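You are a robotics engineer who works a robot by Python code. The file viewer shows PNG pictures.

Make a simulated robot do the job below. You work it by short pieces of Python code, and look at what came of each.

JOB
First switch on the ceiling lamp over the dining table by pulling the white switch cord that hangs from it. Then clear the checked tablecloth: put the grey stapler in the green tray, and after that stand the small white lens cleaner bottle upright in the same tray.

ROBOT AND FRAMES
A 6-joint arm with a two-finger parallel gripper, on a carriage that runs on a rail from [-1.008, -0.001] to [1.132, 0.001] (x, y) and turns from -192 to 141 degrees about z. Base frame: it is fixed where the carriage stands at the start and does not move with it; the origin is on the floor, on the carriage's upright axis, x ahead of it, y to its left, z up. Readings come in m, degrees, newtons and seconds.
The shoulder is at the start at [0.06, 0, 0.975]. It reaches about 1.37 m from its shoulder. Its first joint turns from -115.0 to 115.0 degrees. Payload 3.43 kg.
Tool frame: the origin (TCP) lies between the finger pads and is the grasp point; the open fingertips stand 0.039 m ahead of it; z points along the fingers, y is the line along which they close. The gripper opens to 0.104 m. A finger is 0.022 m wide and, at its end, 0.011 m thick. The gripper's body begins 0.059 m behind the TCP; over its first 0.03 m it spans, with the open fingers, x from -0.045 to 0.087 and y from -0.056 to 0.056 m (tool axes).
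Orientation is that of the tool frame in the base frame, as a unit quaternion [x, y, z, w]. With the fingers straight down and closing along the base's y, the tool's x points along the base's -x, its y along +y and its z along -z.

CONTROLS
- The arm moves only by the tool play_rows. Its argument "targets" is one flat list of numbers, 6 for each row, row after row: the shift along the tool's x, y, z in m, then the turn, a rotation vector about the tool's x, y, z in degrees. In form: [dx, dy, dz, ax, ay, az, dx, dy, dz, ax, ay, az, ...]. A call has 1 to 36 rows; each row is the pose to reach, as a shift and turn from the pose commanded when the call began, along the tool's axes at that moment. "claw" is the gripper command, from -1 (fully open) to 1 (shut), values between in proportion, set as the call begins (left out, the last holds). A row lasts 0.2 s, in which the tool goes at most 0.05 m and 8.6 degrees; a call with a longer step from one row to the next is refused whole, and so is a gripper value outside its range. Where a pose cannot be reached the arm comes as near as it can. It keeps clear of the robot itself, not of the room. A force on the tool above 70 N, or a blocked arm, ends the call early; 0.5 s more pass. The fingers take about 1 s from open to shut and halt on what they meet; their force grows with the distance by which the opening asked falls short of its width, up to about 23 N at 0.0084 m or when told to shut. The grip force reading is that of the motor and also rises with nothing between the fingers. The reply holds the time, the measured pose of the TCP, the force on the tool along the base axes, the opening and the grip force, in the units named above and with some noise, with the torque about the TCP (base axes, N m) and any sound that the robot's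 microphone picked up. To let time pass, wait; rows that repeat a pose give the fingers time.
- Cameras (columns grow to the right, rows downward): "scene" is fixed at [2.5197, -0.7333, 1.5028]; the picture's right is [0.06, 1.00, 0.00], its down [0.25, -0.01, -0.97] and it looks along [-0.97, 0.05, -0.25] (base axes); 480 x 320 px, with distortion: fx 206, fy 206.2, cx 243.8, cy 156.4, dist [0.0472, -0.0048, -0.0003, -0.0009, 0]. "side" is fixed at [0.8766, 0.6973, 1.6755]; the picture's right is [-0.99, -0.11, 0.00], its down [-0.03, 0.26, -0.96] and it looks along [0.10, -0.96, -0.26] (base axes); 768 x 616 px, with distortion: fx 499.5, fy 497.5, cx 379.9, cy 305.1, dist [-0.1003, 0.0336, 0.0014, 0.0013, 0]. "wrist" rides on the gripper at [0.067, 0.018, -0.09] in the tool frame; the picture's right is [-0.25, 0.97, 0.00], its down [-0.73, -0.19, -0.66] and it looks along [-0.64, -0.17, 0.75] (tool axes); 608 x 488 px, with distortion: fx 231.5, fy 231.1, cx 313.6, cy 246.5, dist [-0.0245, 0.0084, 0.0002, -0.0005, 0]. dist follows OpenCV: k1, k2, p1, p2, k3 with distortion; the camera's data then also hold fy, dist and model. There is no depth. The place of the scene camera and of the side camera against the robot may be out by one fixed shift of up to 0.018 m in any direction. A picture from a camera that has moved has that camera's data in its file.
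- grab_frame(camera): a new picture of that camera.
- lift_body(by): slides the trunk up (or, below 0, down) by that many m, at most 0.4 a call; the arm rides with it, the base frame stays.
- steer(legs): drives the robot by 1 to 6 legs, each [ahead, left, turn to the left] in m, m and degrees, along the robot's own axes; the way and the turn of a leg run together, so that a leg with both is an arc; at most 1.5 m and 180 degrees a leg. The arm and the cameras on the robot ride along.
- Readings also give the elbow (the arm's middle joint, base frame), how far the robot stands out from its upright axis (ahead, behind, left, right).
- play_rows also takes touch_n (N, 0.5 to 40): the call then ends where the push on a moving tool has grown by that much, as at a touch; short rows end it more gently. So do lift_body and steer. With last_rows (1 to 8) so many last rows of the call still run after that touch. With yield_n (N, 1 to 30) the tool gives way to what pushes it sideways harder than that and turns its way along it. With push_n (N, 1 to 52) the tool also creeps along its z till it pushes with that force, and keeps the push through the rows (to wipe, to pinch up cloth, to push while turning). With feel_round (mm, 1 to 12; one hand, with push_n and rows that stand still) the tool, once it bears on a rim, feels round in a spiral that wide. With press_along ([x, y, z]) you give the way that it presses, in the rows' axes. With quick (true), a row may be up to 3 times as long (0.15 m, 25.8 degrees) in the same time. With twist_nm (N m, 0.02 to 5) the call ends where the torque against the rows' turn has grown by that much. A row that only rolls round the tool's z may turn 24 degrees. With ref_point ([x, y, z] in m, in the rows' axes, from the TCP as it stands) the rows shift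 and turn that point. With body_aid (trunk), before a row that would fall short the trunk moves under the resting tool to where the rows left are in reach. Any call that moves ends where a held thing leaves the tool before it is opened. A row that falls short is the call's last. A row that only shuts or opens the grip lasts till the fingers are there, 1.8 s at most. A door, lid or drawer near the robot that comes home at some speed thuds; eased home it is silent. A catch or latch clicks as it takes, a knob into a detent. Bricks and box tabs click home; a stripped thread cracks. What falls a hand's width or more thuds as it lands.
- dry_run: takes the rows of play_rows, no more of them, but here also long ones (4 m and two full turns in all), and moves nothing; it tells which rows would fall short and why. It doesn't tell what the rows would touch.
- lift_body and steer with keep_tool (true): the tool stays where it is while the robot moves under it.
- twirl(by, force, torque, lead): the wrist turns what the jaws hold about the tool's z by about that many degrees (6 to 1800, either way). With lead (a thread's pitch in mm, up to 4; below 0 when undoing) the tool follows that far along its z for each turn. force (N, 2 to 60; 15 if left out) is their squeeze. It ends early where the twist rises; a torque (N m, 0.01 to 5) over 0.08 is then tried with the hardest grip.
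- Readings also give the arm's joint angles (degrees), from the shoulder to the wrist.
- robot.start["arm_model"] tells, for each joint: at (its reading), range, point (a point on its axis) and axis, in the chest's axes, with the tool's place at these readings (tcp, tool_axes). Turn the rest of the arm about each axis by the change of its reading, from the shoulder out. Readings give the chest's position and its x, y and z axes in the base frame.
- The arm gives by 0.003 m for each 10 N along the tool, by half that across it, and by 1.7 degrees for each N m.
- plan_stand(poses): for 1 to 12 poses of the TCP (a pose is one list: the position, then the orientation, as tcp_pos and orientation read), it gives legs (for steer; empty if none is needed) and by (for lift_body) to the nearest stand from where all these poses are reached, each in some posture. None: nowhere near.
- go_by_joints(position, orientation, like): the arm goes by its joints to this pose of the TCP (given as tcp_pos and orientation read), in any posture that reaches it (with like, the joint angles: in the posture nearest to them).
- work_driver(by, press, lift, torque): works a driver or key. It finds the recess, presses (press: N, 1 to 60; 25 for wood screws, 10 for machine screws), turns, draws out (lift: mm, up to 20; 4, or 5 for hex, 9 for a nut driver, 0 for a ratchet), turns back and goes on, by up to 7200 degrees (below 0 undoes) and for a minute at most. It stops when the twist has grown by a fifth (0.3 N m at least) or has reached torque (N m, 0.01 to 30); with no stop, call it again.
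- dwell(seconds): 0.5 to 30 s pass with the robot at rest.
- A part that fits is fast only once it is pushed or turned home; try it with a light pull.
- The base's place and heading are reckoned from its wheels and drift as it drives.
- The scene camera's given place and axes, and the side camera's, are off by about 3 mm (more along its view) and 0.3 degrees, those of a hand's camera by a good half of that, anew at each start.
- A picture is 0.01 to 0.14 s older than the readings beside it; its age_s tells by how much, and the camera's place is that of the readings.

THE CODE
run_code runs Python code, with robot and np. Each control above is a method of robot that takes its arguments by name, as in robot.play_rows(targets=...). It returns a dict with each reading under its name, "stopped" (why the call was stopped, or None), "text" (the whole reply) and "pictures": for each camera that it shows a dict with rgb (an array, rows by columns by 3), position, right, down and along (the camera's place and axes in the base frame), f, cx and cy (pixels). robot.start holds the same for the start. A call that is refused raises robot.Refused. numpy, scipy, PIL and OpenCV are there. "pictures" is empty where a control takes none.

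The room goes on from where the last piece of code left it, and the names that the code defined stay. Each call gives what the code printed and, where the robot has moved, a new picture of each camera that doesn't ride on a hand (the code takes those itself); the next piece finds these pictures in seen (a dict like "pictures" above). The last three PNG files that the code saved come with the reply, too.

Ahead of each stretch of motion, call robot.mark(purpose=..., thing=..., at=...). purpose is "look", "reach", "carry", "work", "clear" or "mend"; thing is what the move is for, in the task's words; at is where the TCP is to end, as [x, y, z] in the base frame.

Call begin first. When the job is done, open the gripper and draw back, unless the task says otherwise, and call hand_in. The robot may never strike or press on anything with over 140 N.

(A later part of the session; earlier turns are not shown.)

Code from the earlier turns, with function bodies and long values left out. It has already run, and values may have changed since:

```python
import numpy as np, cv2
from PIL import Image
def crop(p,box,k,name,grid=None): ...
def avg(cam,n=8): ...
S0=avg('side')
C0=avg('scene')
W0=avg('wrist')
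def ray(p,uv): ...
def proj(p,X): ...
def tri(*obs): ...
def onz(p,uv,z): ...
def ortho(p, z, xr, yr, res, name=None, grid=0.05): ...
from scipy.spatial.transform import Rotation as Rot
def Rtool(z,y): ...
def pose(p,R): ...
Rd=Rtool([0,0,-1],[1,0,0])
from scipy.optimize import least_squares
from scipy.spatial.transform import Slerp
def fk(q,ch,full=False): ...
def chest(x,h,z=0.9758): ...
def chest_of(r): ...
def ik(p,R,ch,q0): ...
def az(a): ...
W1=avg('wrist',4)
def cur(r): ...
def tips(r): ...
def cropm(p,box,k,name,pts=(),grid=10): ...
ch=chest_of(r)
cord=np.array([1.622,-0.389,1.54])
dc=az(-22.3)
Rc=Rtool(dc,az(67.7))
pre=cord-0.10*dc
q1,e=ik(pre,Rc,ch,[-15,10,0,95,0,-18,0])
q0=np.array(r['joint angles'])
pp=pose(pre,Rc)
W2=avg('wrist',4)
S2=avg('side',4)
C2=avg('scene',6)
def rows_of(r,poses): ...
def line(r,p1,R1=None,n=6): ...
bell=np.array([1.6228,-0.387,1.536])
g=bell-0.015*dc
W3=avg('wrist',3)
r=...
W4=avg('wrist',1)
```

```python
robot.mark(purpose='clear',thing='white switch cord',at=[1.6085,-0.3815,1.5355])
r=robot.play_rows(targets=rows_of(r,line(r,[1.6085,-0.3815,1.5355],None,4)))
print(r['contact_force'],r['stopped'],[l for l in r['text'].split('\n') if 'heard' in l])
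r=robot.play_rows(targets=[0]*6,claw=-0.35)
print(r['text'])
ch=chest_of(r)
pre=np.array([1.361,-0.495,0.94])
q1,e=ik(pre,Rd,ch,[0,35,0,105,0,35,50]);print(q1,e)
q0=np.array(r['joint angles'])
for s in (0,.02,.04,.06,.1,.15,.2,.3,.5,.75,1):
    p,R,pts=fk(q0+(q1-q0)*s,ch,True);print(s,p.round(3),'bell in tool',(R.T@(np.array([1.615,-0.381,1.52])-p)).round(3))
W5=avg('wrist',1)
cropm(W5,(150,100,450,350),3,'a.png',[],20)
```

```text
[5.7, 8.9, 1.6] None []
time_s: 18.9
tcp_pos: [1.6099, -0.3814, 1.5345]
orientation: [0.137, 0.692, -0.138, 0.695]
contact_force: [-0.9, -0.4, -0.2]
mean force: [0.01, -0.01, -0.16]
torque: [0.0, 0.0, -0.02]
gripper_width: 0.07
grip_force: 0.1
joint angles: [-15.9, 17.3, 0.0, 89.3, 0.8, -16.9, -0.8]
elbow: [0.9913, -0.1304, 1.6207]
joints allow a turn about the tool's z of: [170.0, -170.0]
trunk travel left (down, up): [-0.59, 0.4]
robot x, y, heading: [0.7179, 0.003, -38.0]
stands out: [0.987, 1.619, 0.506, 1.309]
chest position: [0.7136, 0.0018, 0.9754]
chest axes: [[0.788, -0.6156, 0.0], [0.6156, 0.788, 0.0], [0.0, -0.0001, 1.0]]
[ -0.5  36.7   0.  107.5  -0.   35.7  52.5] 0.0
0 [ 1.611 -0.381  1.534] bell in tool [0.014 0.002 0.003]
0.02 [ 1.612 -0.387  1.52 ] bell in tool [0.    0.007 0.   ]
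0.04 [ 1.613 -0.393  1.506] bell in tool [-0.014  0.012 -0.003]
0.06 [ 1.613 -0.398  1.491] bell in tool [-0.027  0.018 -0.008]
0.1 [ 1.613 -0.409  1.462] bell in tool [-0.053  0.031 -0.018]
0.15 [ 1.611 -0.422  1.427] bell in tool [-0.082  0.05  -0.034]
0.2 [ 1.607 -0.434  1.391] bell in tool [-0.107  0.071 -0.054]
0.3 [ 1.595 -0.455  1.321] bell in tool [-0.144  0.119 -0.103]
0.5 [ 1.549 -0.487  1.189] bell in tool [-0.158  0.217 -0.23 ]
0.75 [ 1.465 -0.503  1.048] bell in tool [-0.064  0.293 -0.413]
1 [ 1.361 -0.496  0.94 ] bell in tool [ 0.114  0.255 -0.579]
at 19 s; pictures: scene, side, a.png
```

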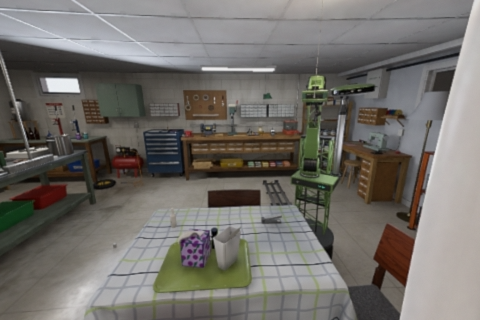

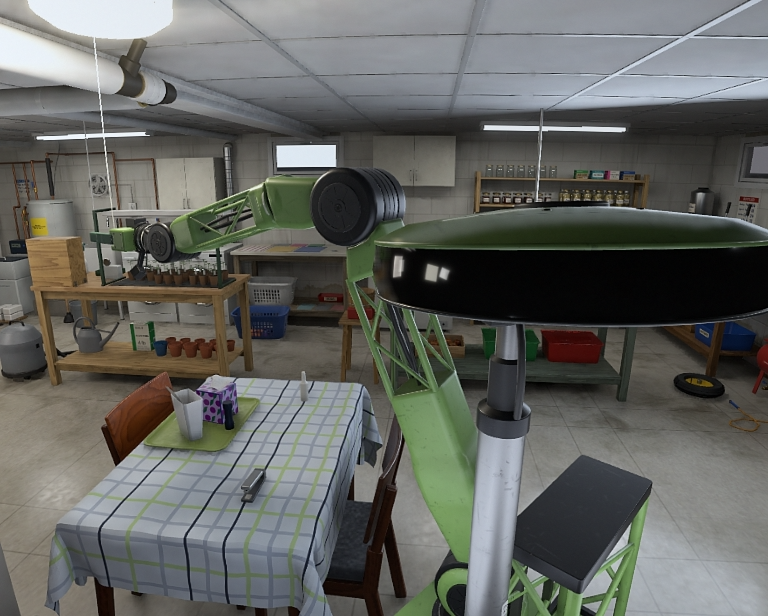

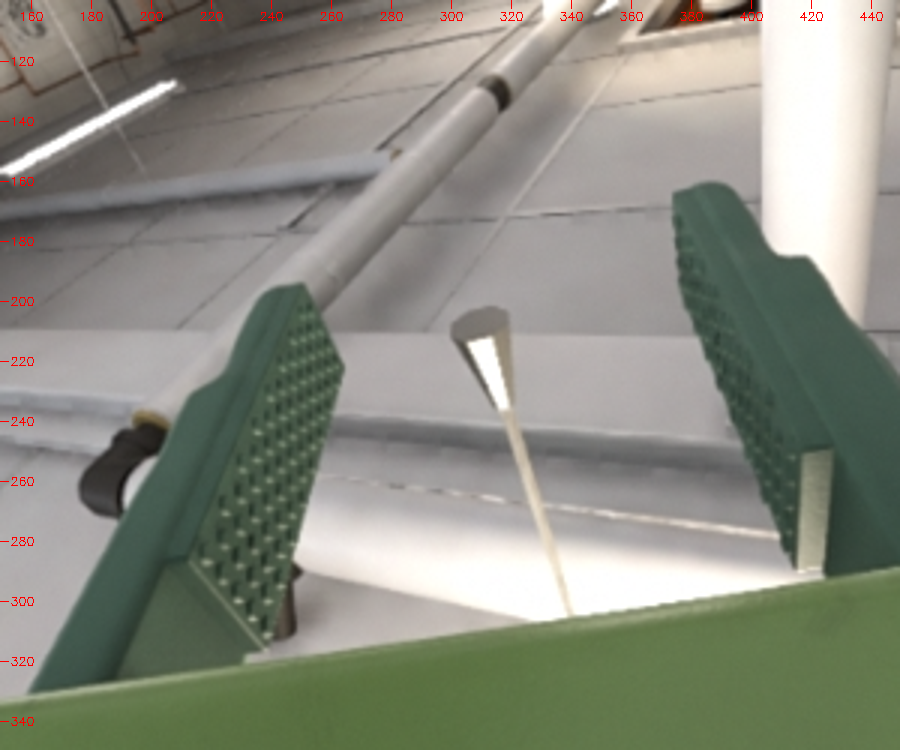

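```python
robot.mark(purpose='reach',thing='grey stapler',at=list(pre))
pp=pose(pre,Rd)
r=robot.go_by_joints(position=pp[:3],orientation=pp[3:],like=[float(v) for v in q1])
print(r['text'])
r6=r
W6=avg('wrist',5);S6=avg('side',5);C6=avg('scene',8)
cropm(W6,(0,0,608,350),2,'a.png',[],50)
cropm(W6,(240,60,400,240),6,'b.png',[],10)
cropm(S6,(200,380,320,520),7,'c.png',tips(r),10)
```

```text
time_s: 21.6
tcp_pos: [1.3605, -0.4953, 0.9394]
orientation: [0.707, 0.707, 0.001, -0.001]
contact_force: [-0.4, 0.5, -0.2]
torque: [0.0, -0.02, -0.01]
gripper_width: 0.07
grip_force: 0.1
joint angles: [-0.5, 36.8, 0.0, 107.5, 0.3, 35.9, 52.3]
elbow: [1.1176, -0.3103, 1.5008]
trunk travel left (down, up): [-0.59, 0.4]
robot x, y, heading: [0.7179, 0.003, -38.0]
stands out: [0.876, 1.619, 0.506, 1.309]
chest position: [0.7135, 0.0016, 0.9754]
chest axes: [[0.788, -0.6156, -0.0001], [0.6156, 0.788, 0.0002], [-0.0001, -0.0002, 1.0]]
at 22 s; pictures: scene, side, a.png, b.png, c.png
```

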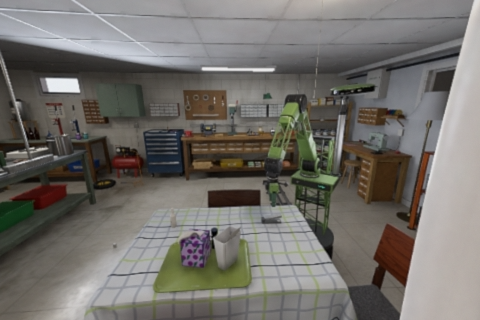

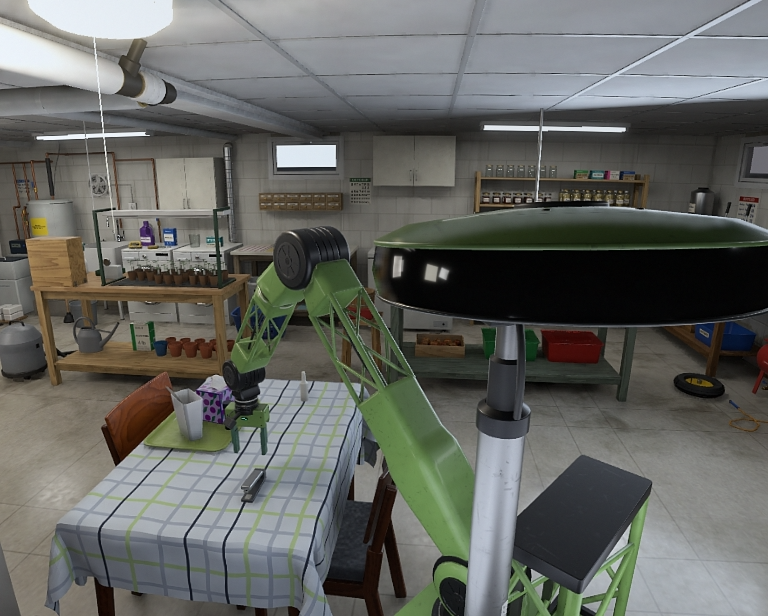

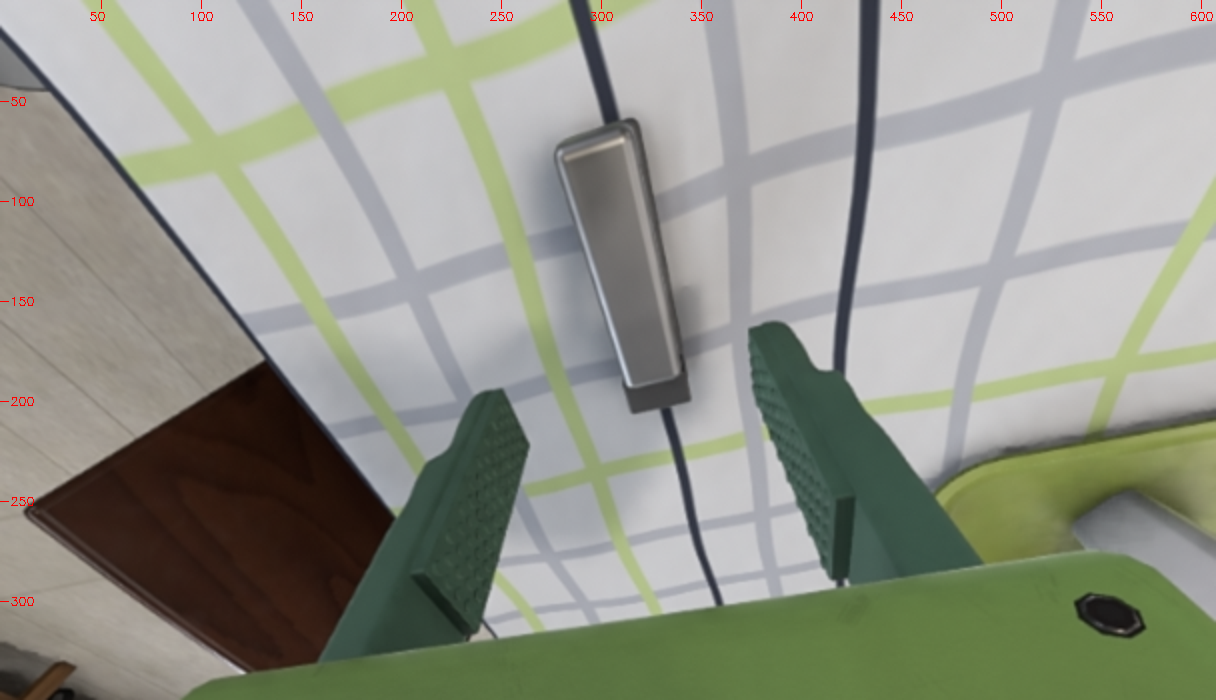

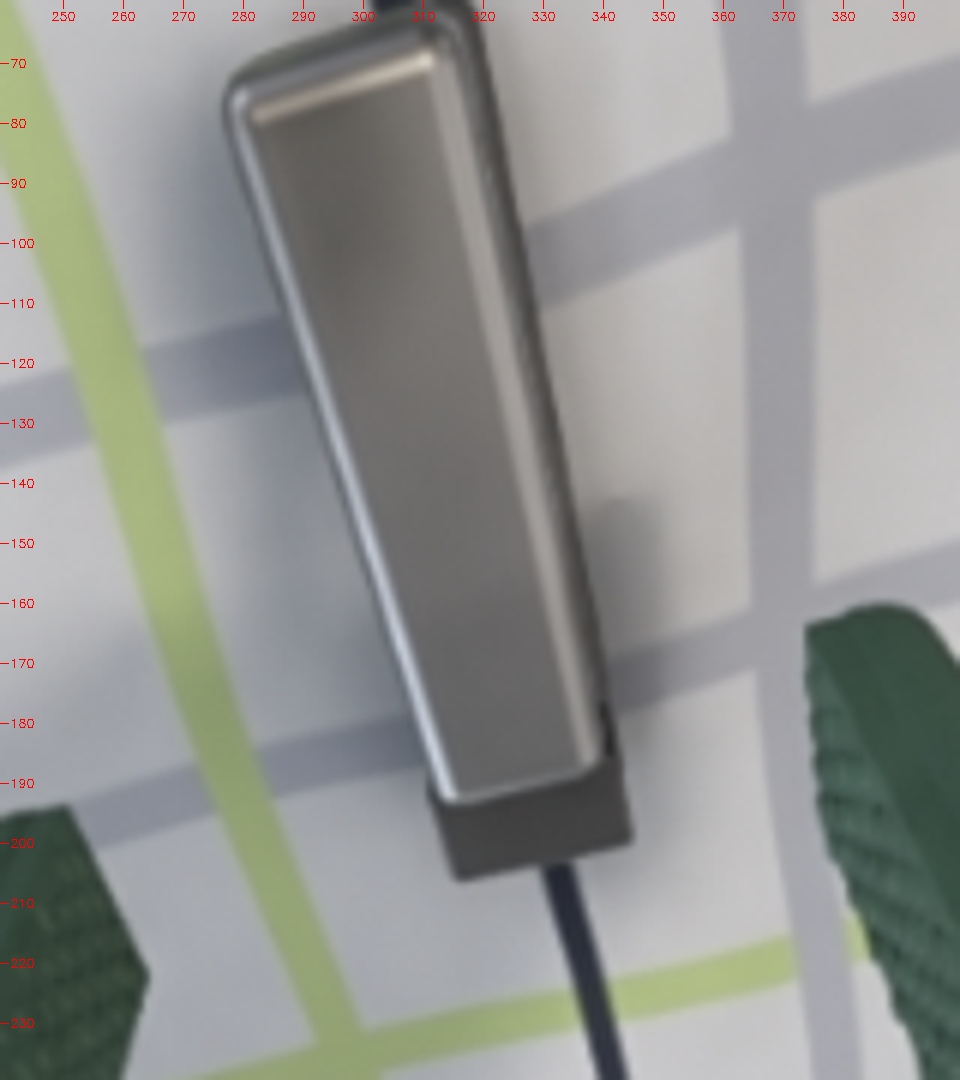

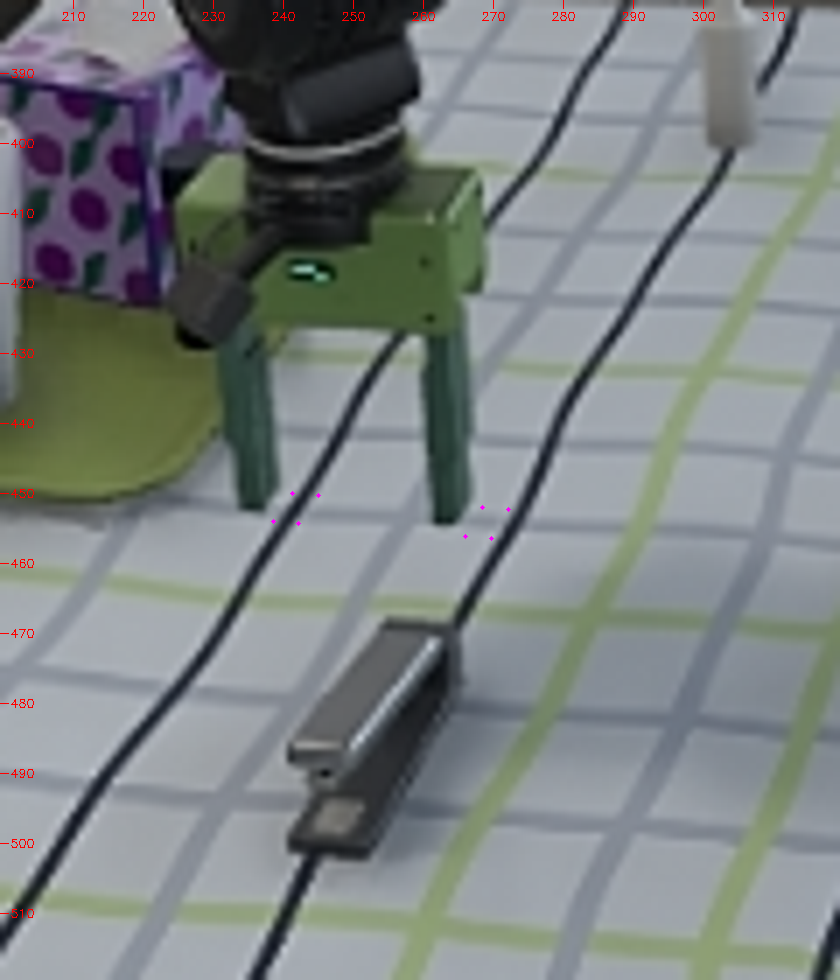

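```python
def toolcam(p,r):
    p0,R0=cur(r);q=dict(p);q['position']=R0.T@(p['position']-p0)
    for k in ('right','down','along'): q[k]=R0.T@p[k]
    return q
TC=toolcam(W6,r6);print(TC['position'],toolcam(W0,robot.start)['position'])
def adj(p,t,w):
    # t, w in the camera's own axes
    q=dict(p);A=np.array([p['right'],p['down'],p['along']]).T
    q['position']=np.array(p['position'])+A@np.array(t);B=A@Rot.from_rotvec(w).as_matrix()
    q['right'],q['down'],q['along']=B.T;return q
# (opening idx, side, near/far, tip/back, uv)
ws=[.1039,.07,.0332,.0092]
ob=[(0,-1,1,1,(227,195.7)),(0,-1,-1,1,(242,221)),(0,-1,1,0,(179,281)),(0,-1,-1,0,(208,308)),(0,1,1,1,(403,152.6)),(0,1,1,0,(465,226)),(0,1,-1,0,(456,268)),
(1,-1,1,1,(250.8,193.6)),(1,-1,-1,1,(264.3,222.3)),(1,-1,1,0,(212,286)),(1,1,1,1,(373.7,164)),(1,1,1,0,(416,250)),
(2,-1,1,1,(278.3,192.2)),(2,-1,-1,1,(290.3,222)),(2,-1,1,0,(255,293)),(2,1,1,1,(341.3,177.3)),(2,1,1,0,(362,275.5)),(3,-1,1,1,(299.7,190.3)),(3,1,1,1,(318.3,186))]
def fres(v):
    c=adj(TC,v[:3],v[3:6]);zs=[.039,*v[6:9]];L,hw,dw=v[9:12];out=[]
    for i,s,n,t,uv in ob: out+=list((proj(c,[n*hw,s*(ws[i]/2+dw),zs[i]-(0 if t else L)])[0]-uv)/0.7)
    return np.r_[out,v[:3]/0.002,v[3:6]/0.003,dw/0.0005]
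s=least_squares(fres,np.r_[np.zeros(6),.039,.039,.039,.068,.01,0]);print(s.x.round(4),np.abs(s.fun).max())
wv=s.x.copy();print(adj(TC,wv[:3],wv[3:6])['position'])
def wc(p): return adj(p,wv[:3],wv[3:6])
xr,yr=(1.17,1.70),(-0.72,-0.36)
A=[ortho(p,0.78,xr,yr,0.0008) for p in (wc(W6),wc(W1),S0,C0)]
Image.fromarray(np.vstack([np.hstack(A[:2]),np.hstack(A[2:])])).save('a.png')
```

```text
[ 0.0673532   0.0172     -0.08940983] [ 0.06562043  0.01832043 -0.08986824]
[ 0.0002  0.0021  0.002  -0.0033  0.0011 -0.0018  0.0326  0.0259  0.0225
  0.0685  0.0101  0.0007] 1.3437078466945918
[ 0.06448187  0.01664224 -0.08929967]
at 22 s; pictures: a.png
```

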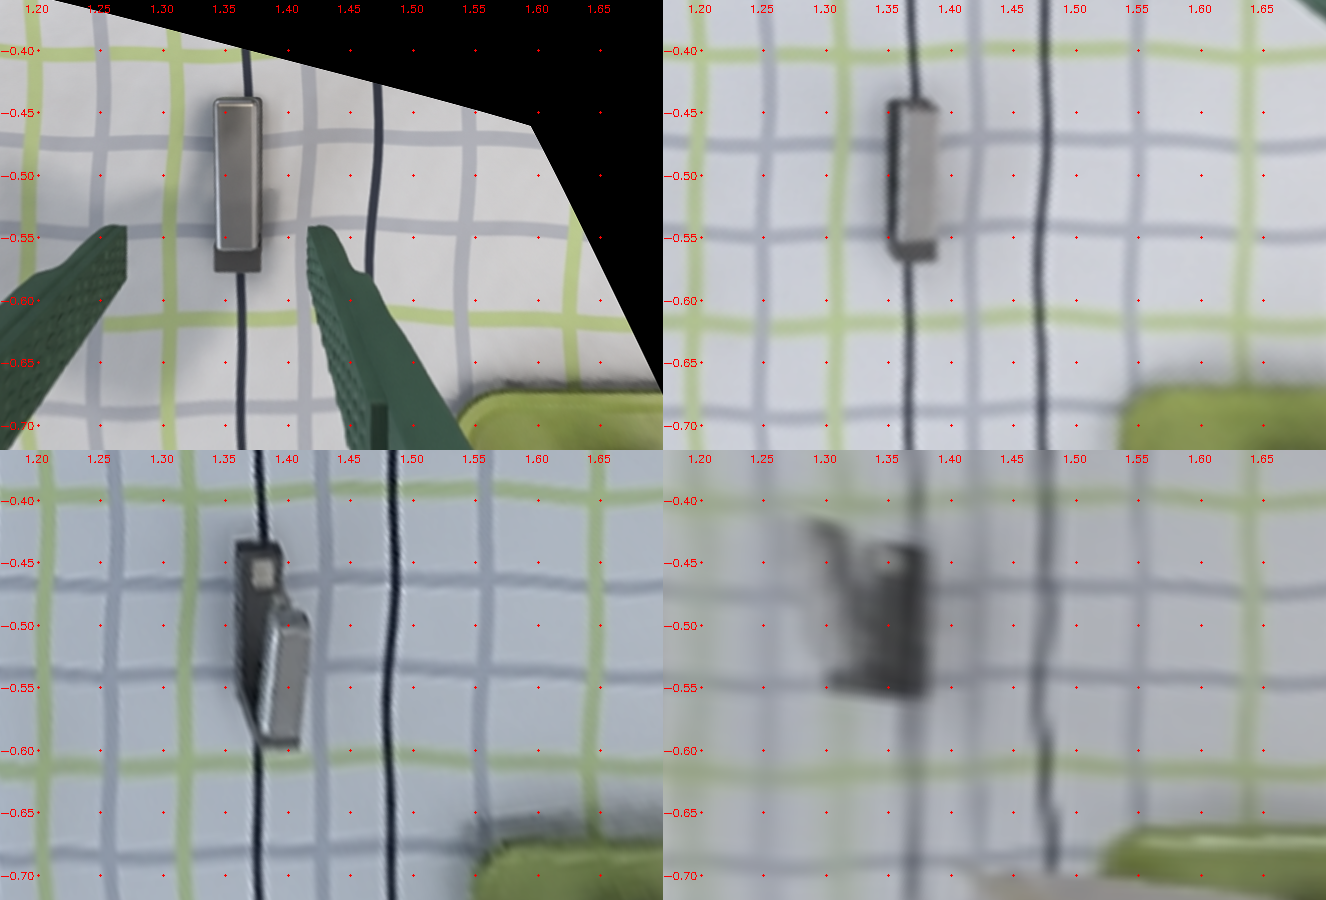

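```python
def gray(a): 
    g=a[...,2].astype(np.float32);return g/cv2.GaussianBlur(g,(0,0),25).clip(1)
def match(pref,p,x,y,z,h=0.028,m=0.026,res=0.001):
    T=cv2.GaussianBlur(ortho(pref,z,(x-h,x+h-1e-6),(y-h+1e-6,y+h),res,grid=None)[...,2].astype(np.float32),(0,0),2)
    I=cv2.GaussianBlur(ortho(p,z,(x-h-m,x+h+m-1e-6),(y-h-m+1e-6,y+h+m),res,grid=None)[...,2].astype(np.float32),(0,0),2)
    c=cv2.matchTemplate(I,T,cv2.TM_CCOEFF_NORMED);j,i=np.unravel_index(c.argmax(),c.shape)
    if min(i,j)<1 or j>=c.shape[0]-1 or i>=c.shape[1]-1: return None,0
    di=(c[j,i-1]-c[j,i+1])/2/(c[j,i-1]-2*c[j,i]+c[j,i+1]);dj=(c[j-1,i]-c[j+1,i])/2/(c[j-1,i]-2*c[j,i]+c[j+1,i])
    return proj(p,[x+(i+di)*res-m,y-((j+dj)*res-m),z])[0],c.max()
cams={'W1':wc(W1),'W6':wc(W6),'W0':wc(W0),'S':S0,'C':C0}
pts=[];obs=[]
for x in (1.198,1.253,1.312,1.368,1.42,1.475,1.548,1.636,1.716,1.785):
  for y in (-.33,-.40,-.473,-.545,-.617,-.687,-.76,-.832,-.905,-.976,-1.05,-1.12,-1.19):
    if 1.27<x<1.45 and -.63<y<-.38 or x>1.35 and y<-.65: continue
    oo=[('W1',proj(cams['W1'],[x,y,.778])[0])]
    for k in ('W6','W0','S','C'):
        uv,c=match(cams['W1'],cams[k],x,y,.778)
        if c>0.9: oo.append((k,uv))
    if len(oo)>=3:
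        obs+=[(len(pts),k,uv) for k,uv in oo];pts.append([x,y])
print(len(pts),{k:sum(o[1]==k for o in obs) for k in cams})
names=list(cams);sig={'W1':(.0015,.004),'W6':(.0008,.003),'W0':(.002,.004),'S':(.012,.005),'C':(.012,.005)}
def bres(v):
    z=v[0];P=np.c_[v[31:].reshape(-1,2),np.full(len(pts),z)];out=[]
    for n,k in enumerate(names):
        u=v[1+6*n:7+6*n];c=adj(cams[k],u[:3],u[3:]);o=[a for a in obs if a[1]==k]
        out+=list(((proj(c,P[[a[0] for a in o]])-np.array([a[2] for a in o]))/(0.6 if k=='W6' else 0.3)).ravel())
        out+=list(u[:3]/sig[k][0])+list(u[3:]/sig[k][1])
        if k=='S': out+=list((proj(c,[1.1955,-0.3557,1.636])[0]-proj(S0,[1.1955,-0.3557,1.636])[0]-[-5.3,0])/0.6)
        if k=='C': out+=list((proj(c,[1.566,-0.364,1.54])[0]-proj(C0,[1.566,-0.364,1.54])[0]-[-0.4,-0.5])/0.4)
    return np.array(out)
s=least_squares(bres,np.r_[.778,np.zeros(30),np.ravel(pts)],loss='soft_l1',x_scale=0.001)
print('table z',s.x[0],np.std(s.fun));print(s.x[1:31].reshape(5,6).round(4))
cal={k:s.x[1+6*n:7+6*n] for n,k in enumerate(names)};ZT=s.x[0]
K={k:adj(cams[k],cal[k][:3],cal[k][3:]) for k in names}
def sc(p): return adj(p,cal['S'][:3],cal['S'][3:])
def cc(p): return adj(p,cal['C'][:3],cal['C'][3:])
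crop(S0,(135,365,265,460),10,'a.png',5)
crop(W1,(280,185,380,275),12,'b.png',5)
crop(C6,(145,215,260,298),11,'c.png',5)
```

```text
40 {'W1': 40, 'W6': 13, 'W0': 25, 'S': 40, 'C': 26}
table z 0.7777513608347277 1.2312211829671011
[[-0.0003 -0.0002 -0.0006  0.0023 -0.0004 -0.0011]
 [ 0.0003 -0.0001 -0.0003  0.0005  0.0033 -0.0001]
 [-0.0003 -0.0007 -0.0004  0.0017 -0.001  -0.0008]
 [ 0.0075 -0.0002  0.0014  0.0002  0.0031 -0.0011]
 [-0.0031 -0.0028  0.0066 -0.0023  0.0042  0.0059]]
at 22 s; pictures: a.png, b.png, c.png
```

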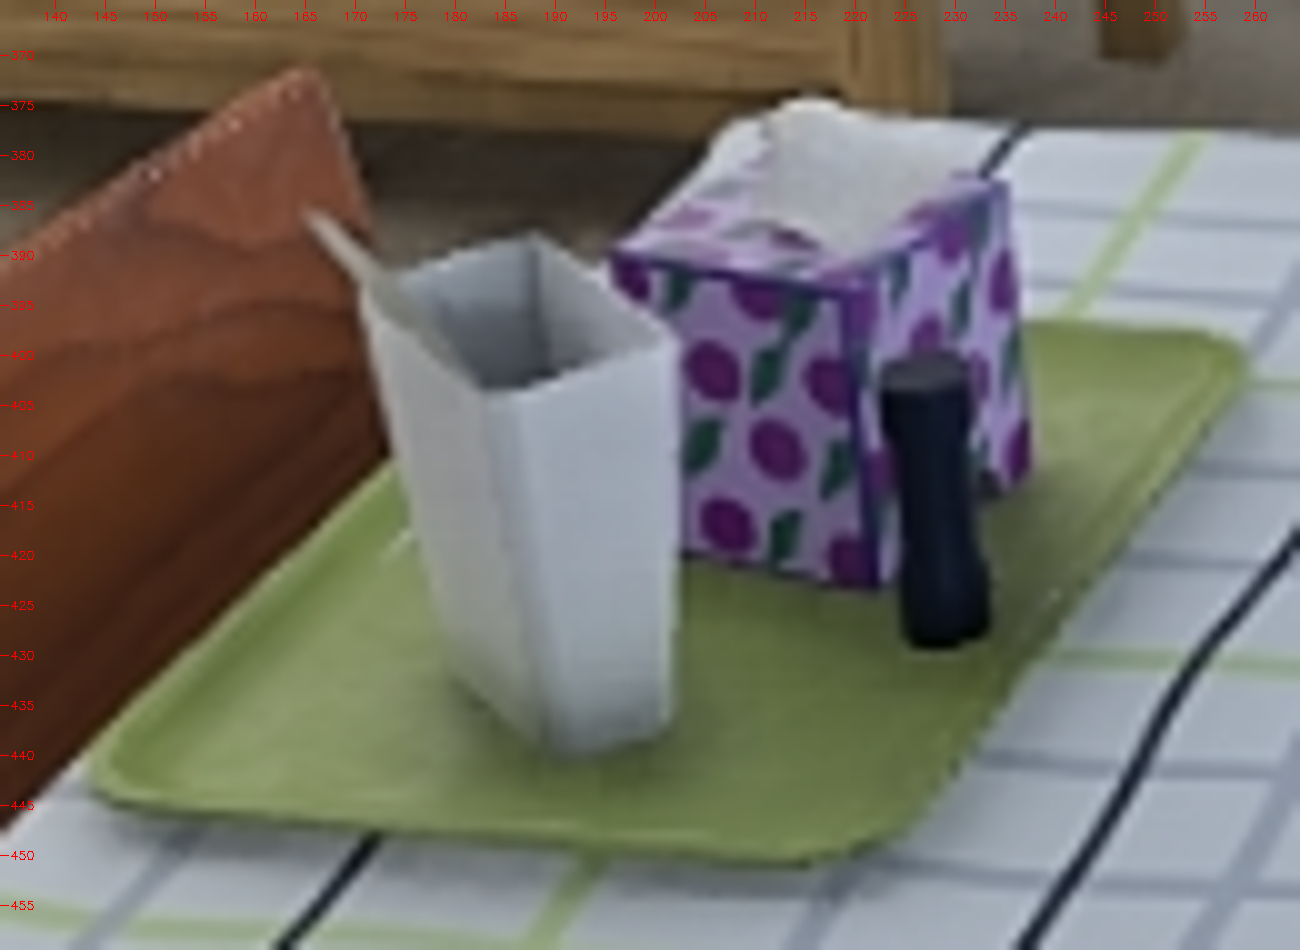

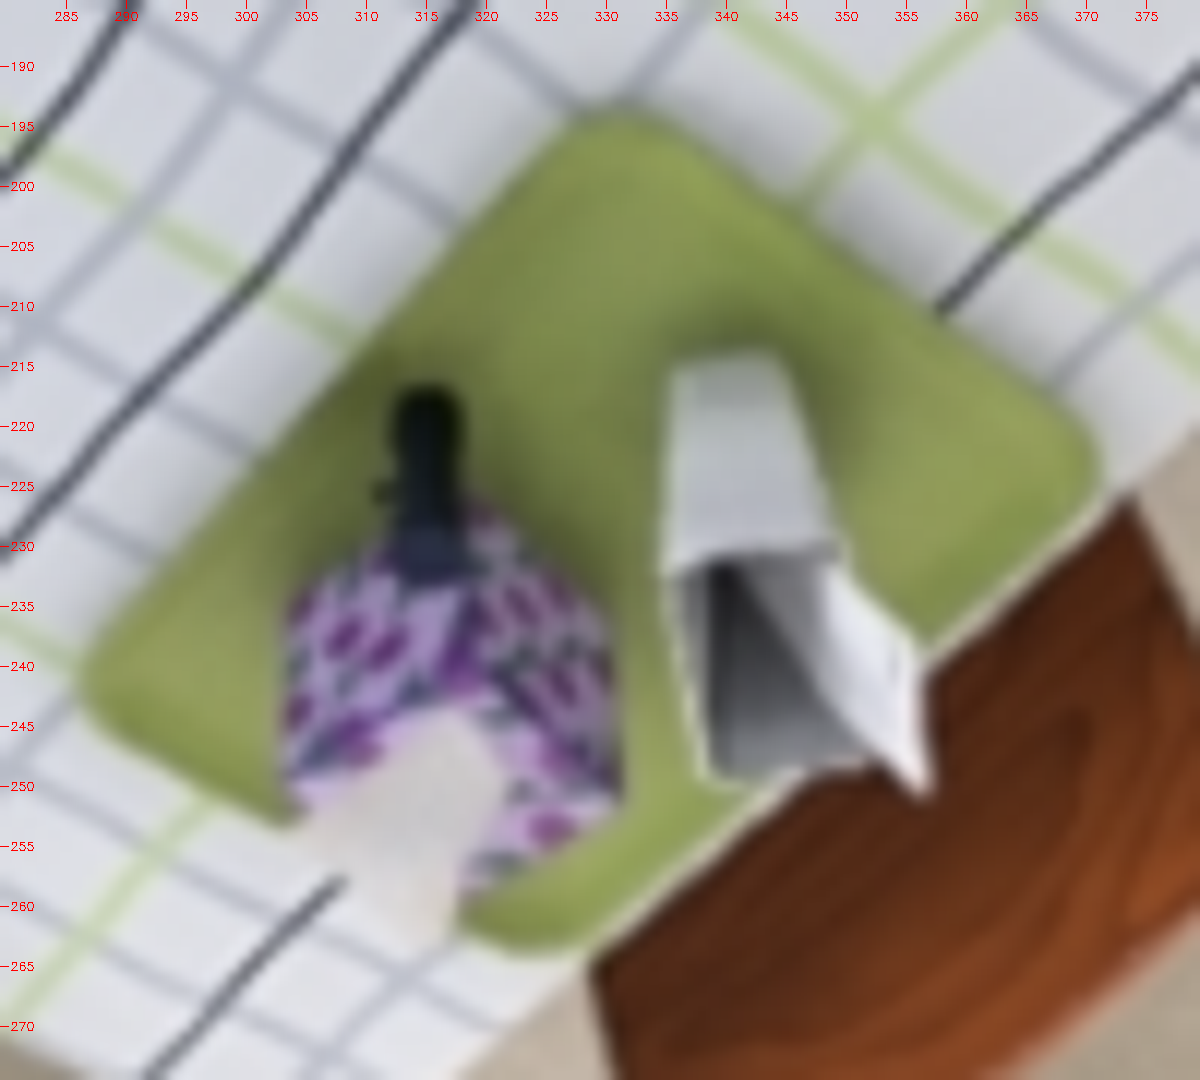

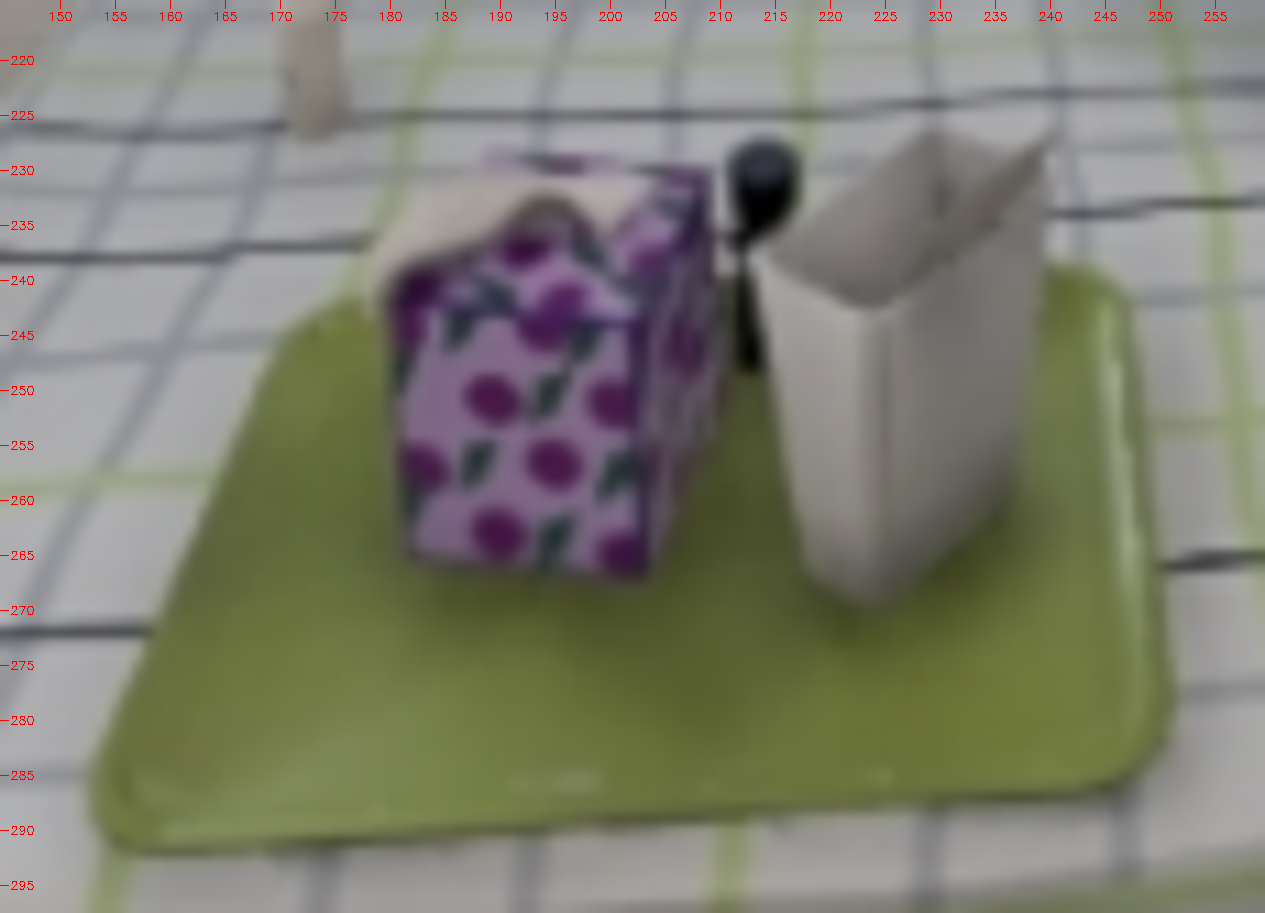

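```python
S,C,W,V=K['S'],K['C'],K['W1'],K['W6']
G={
'cartonA':tri((S,(202,398.5)),(W,(335,232)),(C,(229.5,226.3))),
'cartonB':tri((S,(183.5,404)),(W,(349,229.5)),(C,(239,230))),
'cartonC':tri((S,(171.5,393)),(W,(352.5,248)),(C,(224,242.5))),
'cartonD':tri((S,(188,387.5)),(W,(338.5,250)),(C,(213.5,237.5))),
'flap':tri((S,(165,385.5)),(W,(357,251.5))),
'flap2':tri((C,(240.5,226.5)),(W,(356,237))),
'boxA':tri((S,(220,393.5)),(W,(318,239.5)),(C,(209.3,230))),
'boxB':tri((S,(195.5,389.5)),(W,(331.5,251)),(C,(203,244))),
'boxD':tri((S,(235,382.5)),(W,(303,250)),(C,(188.7,228.3))),
'boxC':tri((W,(317.5,261)),(C,(179.5,242))),
'tissue':tri((S,(215.5,374.5)),(C,(194,232))),
'tissue tip':tri((W,(316,263)),(C,(178,243))),
'torch':tri((S,(227,401.5)),(W,(315.5,230.3)),(C,(214,229.5))),
'bottle top':tri((S,(302.8,370.8)),(C,(171.8,208))),
'bottle base':tri((S,(303.7,399)),(C,(173.3,226))),
'st back L':tri((S,(265.2,468.8)),(V,(315.3,206.4))),
'st back R':tri((S,(254.5,468)),(V,(345.2,199.6))),
'st front':tri((S,(245,486.3)),(V,(296.5,73.5))),
}
for k,v in G.items(): print(k,v)
print('st base front',onz(V,(318,59),.785),onz(V,(278,71),.785),onz(S,(240.8,501.3),ZT),onz(S,(252.2,502.2),ZT))
print('box base',onz(C,(181.5,265.5),.781),onz(C,(203.3,267.3),.781))
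A=[ortho(p,z,(1.48,1.88),(-1.1,-0.62),0.001) for z in (0.781,0.797) for p in (W,S,cc(C6))]
Image.fromarray(np.vstack([np.hstack(A[:3]),np.hstack(A[3:])])).save('a.png')
ortho(V,0.781,(1.48,1.78),(-0.85,-0.62),0.0004,'b.png');
```

```text
cartonA (array([ 1.6256, -0.7547,  0.93  ]), [0.001, 0.0005, 0.0014])
cartonB (array([ 1.6662, -0.7068,  0.9319]), [0.0018, 0.0018, 0.0029])
cartonC (array([ 1.7504, -0.7755,  0.9346]), [0.0028, 0.0029, 0.0003])
cartonD (array([ 1.7101, -0.8247,  0.9337]), [0.001, 0.0017, 0.0022])
flap (array([ 1.7588, -0.7579,  0.9699]), [0.0011, 0.0011])
flap2 (array([ 1.6953, -0.701 ,  0.9695]), [0.0025, 0.0025])
boxA (array([ 1.6062, -0.8544,  0.9025]), [0.0016, 0.0005, 0.0019])
boxB (array([ 1.7078, -0.8718,  0.903 ]), [0.0024, 0.0015, 0.0026])
boxD (array([ 1.5884, -0.9552,  0.9033]), [0.0003, 0.001, 0.0009])
boxC (array([ 1.6936, -0.973 ,  0.9046]), [0.0025, 0.0025])
tissue (array([ 1.6545, -0.922 ,  0.9368]), [0.0103, 0.0103])
tissue tip (array([ 1.6955, -0.9831,  0.9048]), [0.0025, 0.0025])
torch (array([ 1.5729, -0.8332,  0.8818]), [0.0029, 0.0025, 0.0015])
bottle top (array([ 1.364 , -1.0996,  0.9008]), [0.0017, 0.0017])
bottle base (array([ 1.3649, -1.0995,  0.7792]), [0.0002, 0.0002])
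st back L (array([ 1.3463, -0.5603,  0.8082]), [0.0001, 0.0001])
st back R (array([ 1.3796, -0.56  ,  0.8083]), [0.0002, 0.0002])
st front (array([ 1.3634, -0.4406,  0.8287]), [0.0006, 0.0006])
st base front [ 1.3798 -0.4382  0.785 ] [ 1.345  -0.4374  0.785 ] [ 1.3805 -0.4394  0.7778] [ 1.3471 -0.4399  0.7778]
box base [ 1.6899 -0.9755  0.781 ] [ 1.7087 -0.8744  0.781 ]
at 22 s; pictures: a.png, b.png
```

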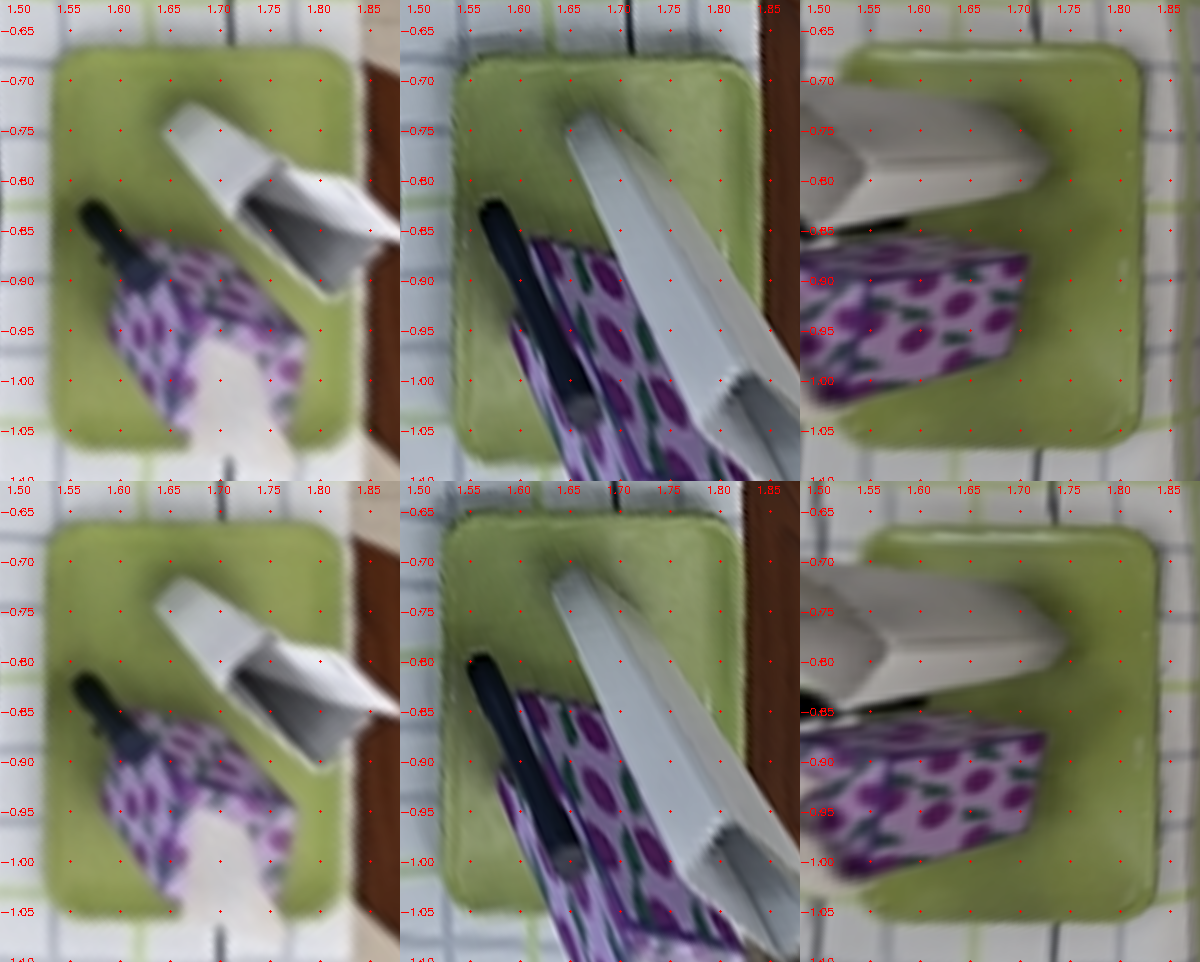

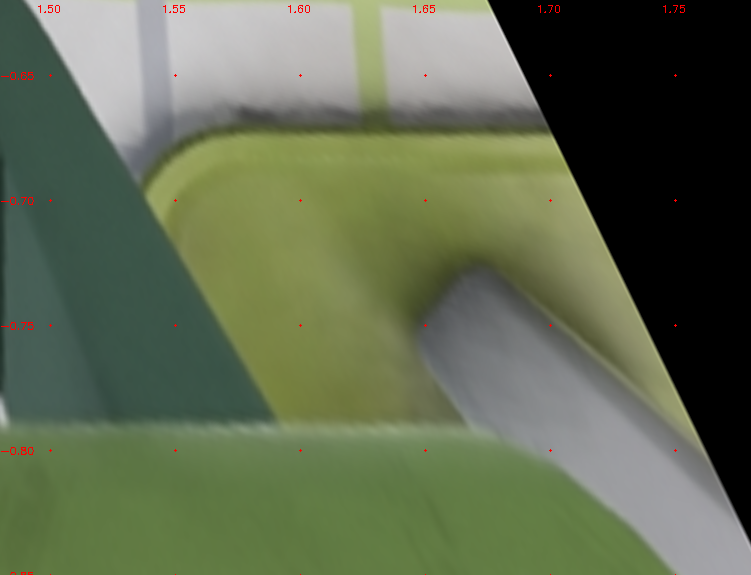

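```python
def claw(w): return 1-2*w/0.104
g=np.array([1.3628,-0.502,0.8085])
robot.mark(purpose='reach',thing='grey stapler',at=list(g))
r=robot.play_rows(targets=rows_of(r,line(r,g,Rd,8)),claw=claw(0.049))
print(r['text'])
W7=avg('wrist',2);S7=avg('side',4)
cropm(W7,(150,0,480,330),3,'a.png',[],50)
cropm(sc(S7),(220,450,290,515),12,'b.png',[],10)
```

```text
time_s: 23.5
tcp_pos: [1.3636, -0.5029, 0.8093]
orientation: [0.708, 0.707, -0.002, 0.001]
contact_force: [0.1, 0.8, 1.0]
torque: [0.08, -0.03, 0.04]
gripper_width: 0.0487
grip_force: 0.1
joint angles: [-0.3, 45.9, 0.0, 109.3, -0.6, 24.7, 52.9]
elbow: [1.1772, -0.3579, 1.4213]
joints allow a turn about the tool's z of: [120.0, -220.0]
trunk travel left (down, up): [-0.59, 0.4]
robot x, y, heading: [0.7178, 0.003, -38.0]
stands out: [0.882, 1.619, 0.506, 1.309]
chest position: [0.7137, 0.0017, 0.9754]
chest axes: [[0.7881, -0.6156, -0.0002], [0.6156, 0.7881, 0.0], [0.0002, -0.0002, 1.0]]
at 24 s; pictures: scene, side, a.png, b.png
```

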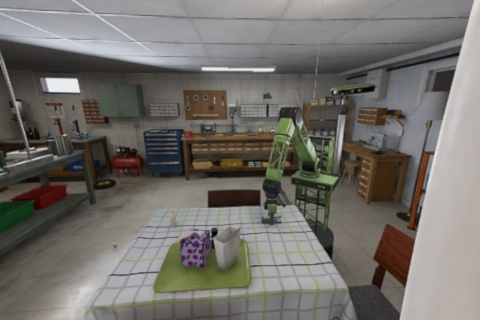

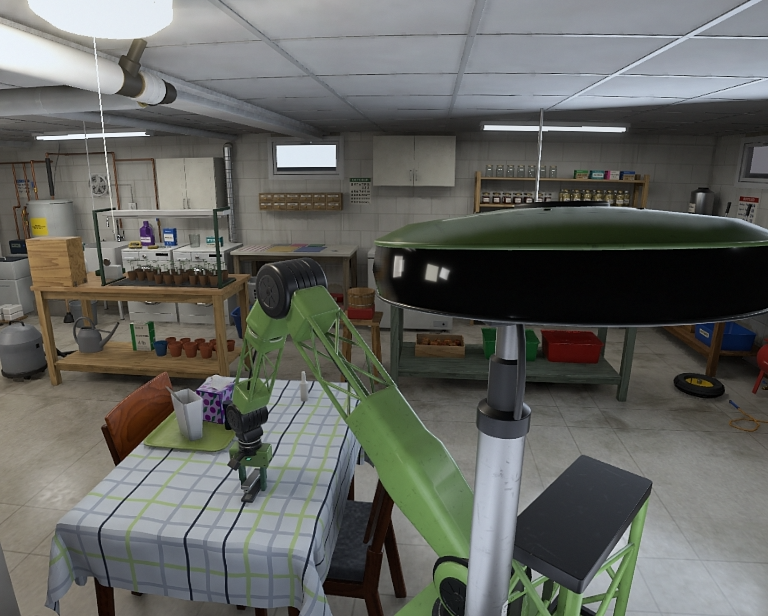

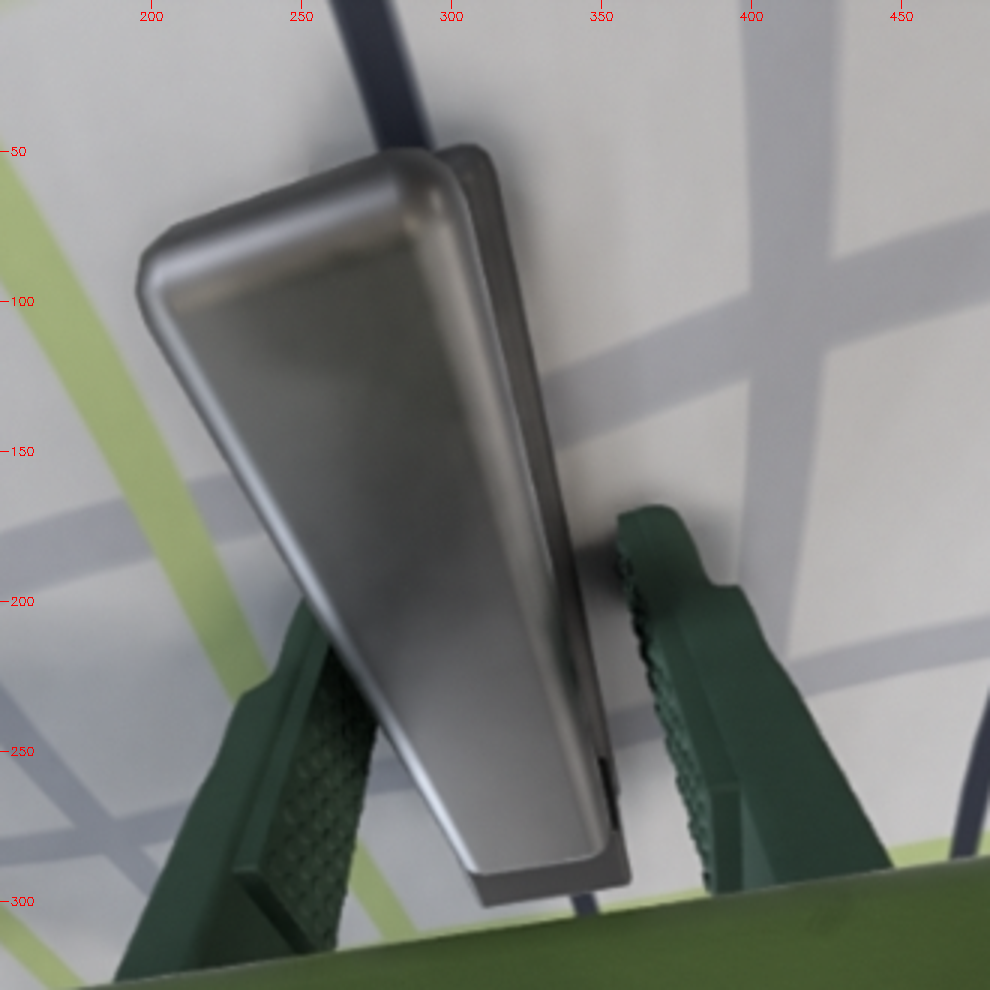

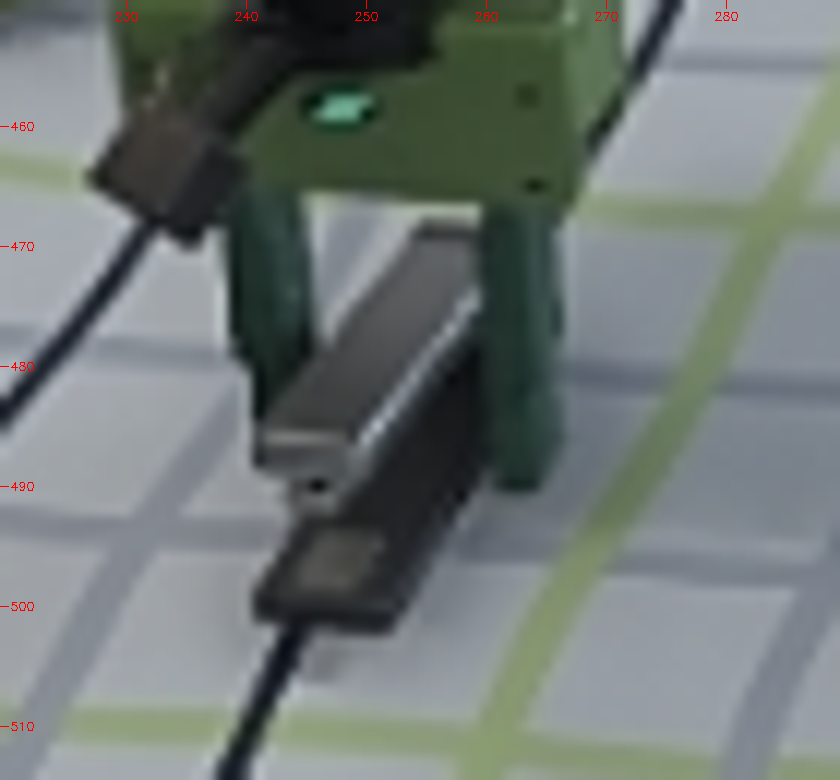

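```python
r=robot.play_rows(targets=[0,0,0,0,0,0, 0,0,0.001,0,0,0, 0,0,0.002,0,0,0, 0,0,0.002,0,0,0],claw=1)
print(r['tcp_pos'],r['gripper_width'],r['grip_force'],r['contact_force'],r['stopped'])
zg=r['tcp_pos'][2]
W8=avg('wrist',1)
if 0.025<r['gripper_width']<0.038:
    up=[1.366,-0.51,1.02]
    robot.mark(purpose='carry',thing='grey stapler',at=up)
    r=robot.play_rows(targets=rows_of(r,line(r,up,Rd,9)))
print(r['text'])
W9=avg('wrist',2)
Image.fromarray(np.hstack([W8['rgb'],W9['rgb']])).save('a.png')
```

```text
[1.3634, -0.5028, 0.8094] 0.0363 22.8 [-1.1, 0.9, 10.1] None
time_s: 27.5
tcp_pos: [1.3675, -0.511, 1.0174]
orientation: [0.707, 0.708, 0.001, -0.002]
contact_force: [-0.5, -0.1, -2.3]
torque: [0.01, 0.0, 0.02]
gripper_width: 0.0363
grip_force: 23.1
joint angles: [0.1, 33.0, 0.0, 102.5, 0.2, 44.6, 51.7]
elbow: [1.0877, -0.2908, 1.5274]
joints allow a turn about the tool's z of: [120.0, -220.0]
trunk travel left (down, up): [-0.59, 0.4]
robot x, y, heading: [0.7179, 0.003, -38.0]
stands out: [0.889, 1.619, 0.506, 1.309]
chest position: [0.7136, 0.0018, 0.9753]
chest axes: [[0.7881, -0.6156, -0.0001], [0.6156, 0.7881, 0.0], [0.0001, -0.0001, 1.0]]
at 27 s; pictures: scene, side, a.png
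```

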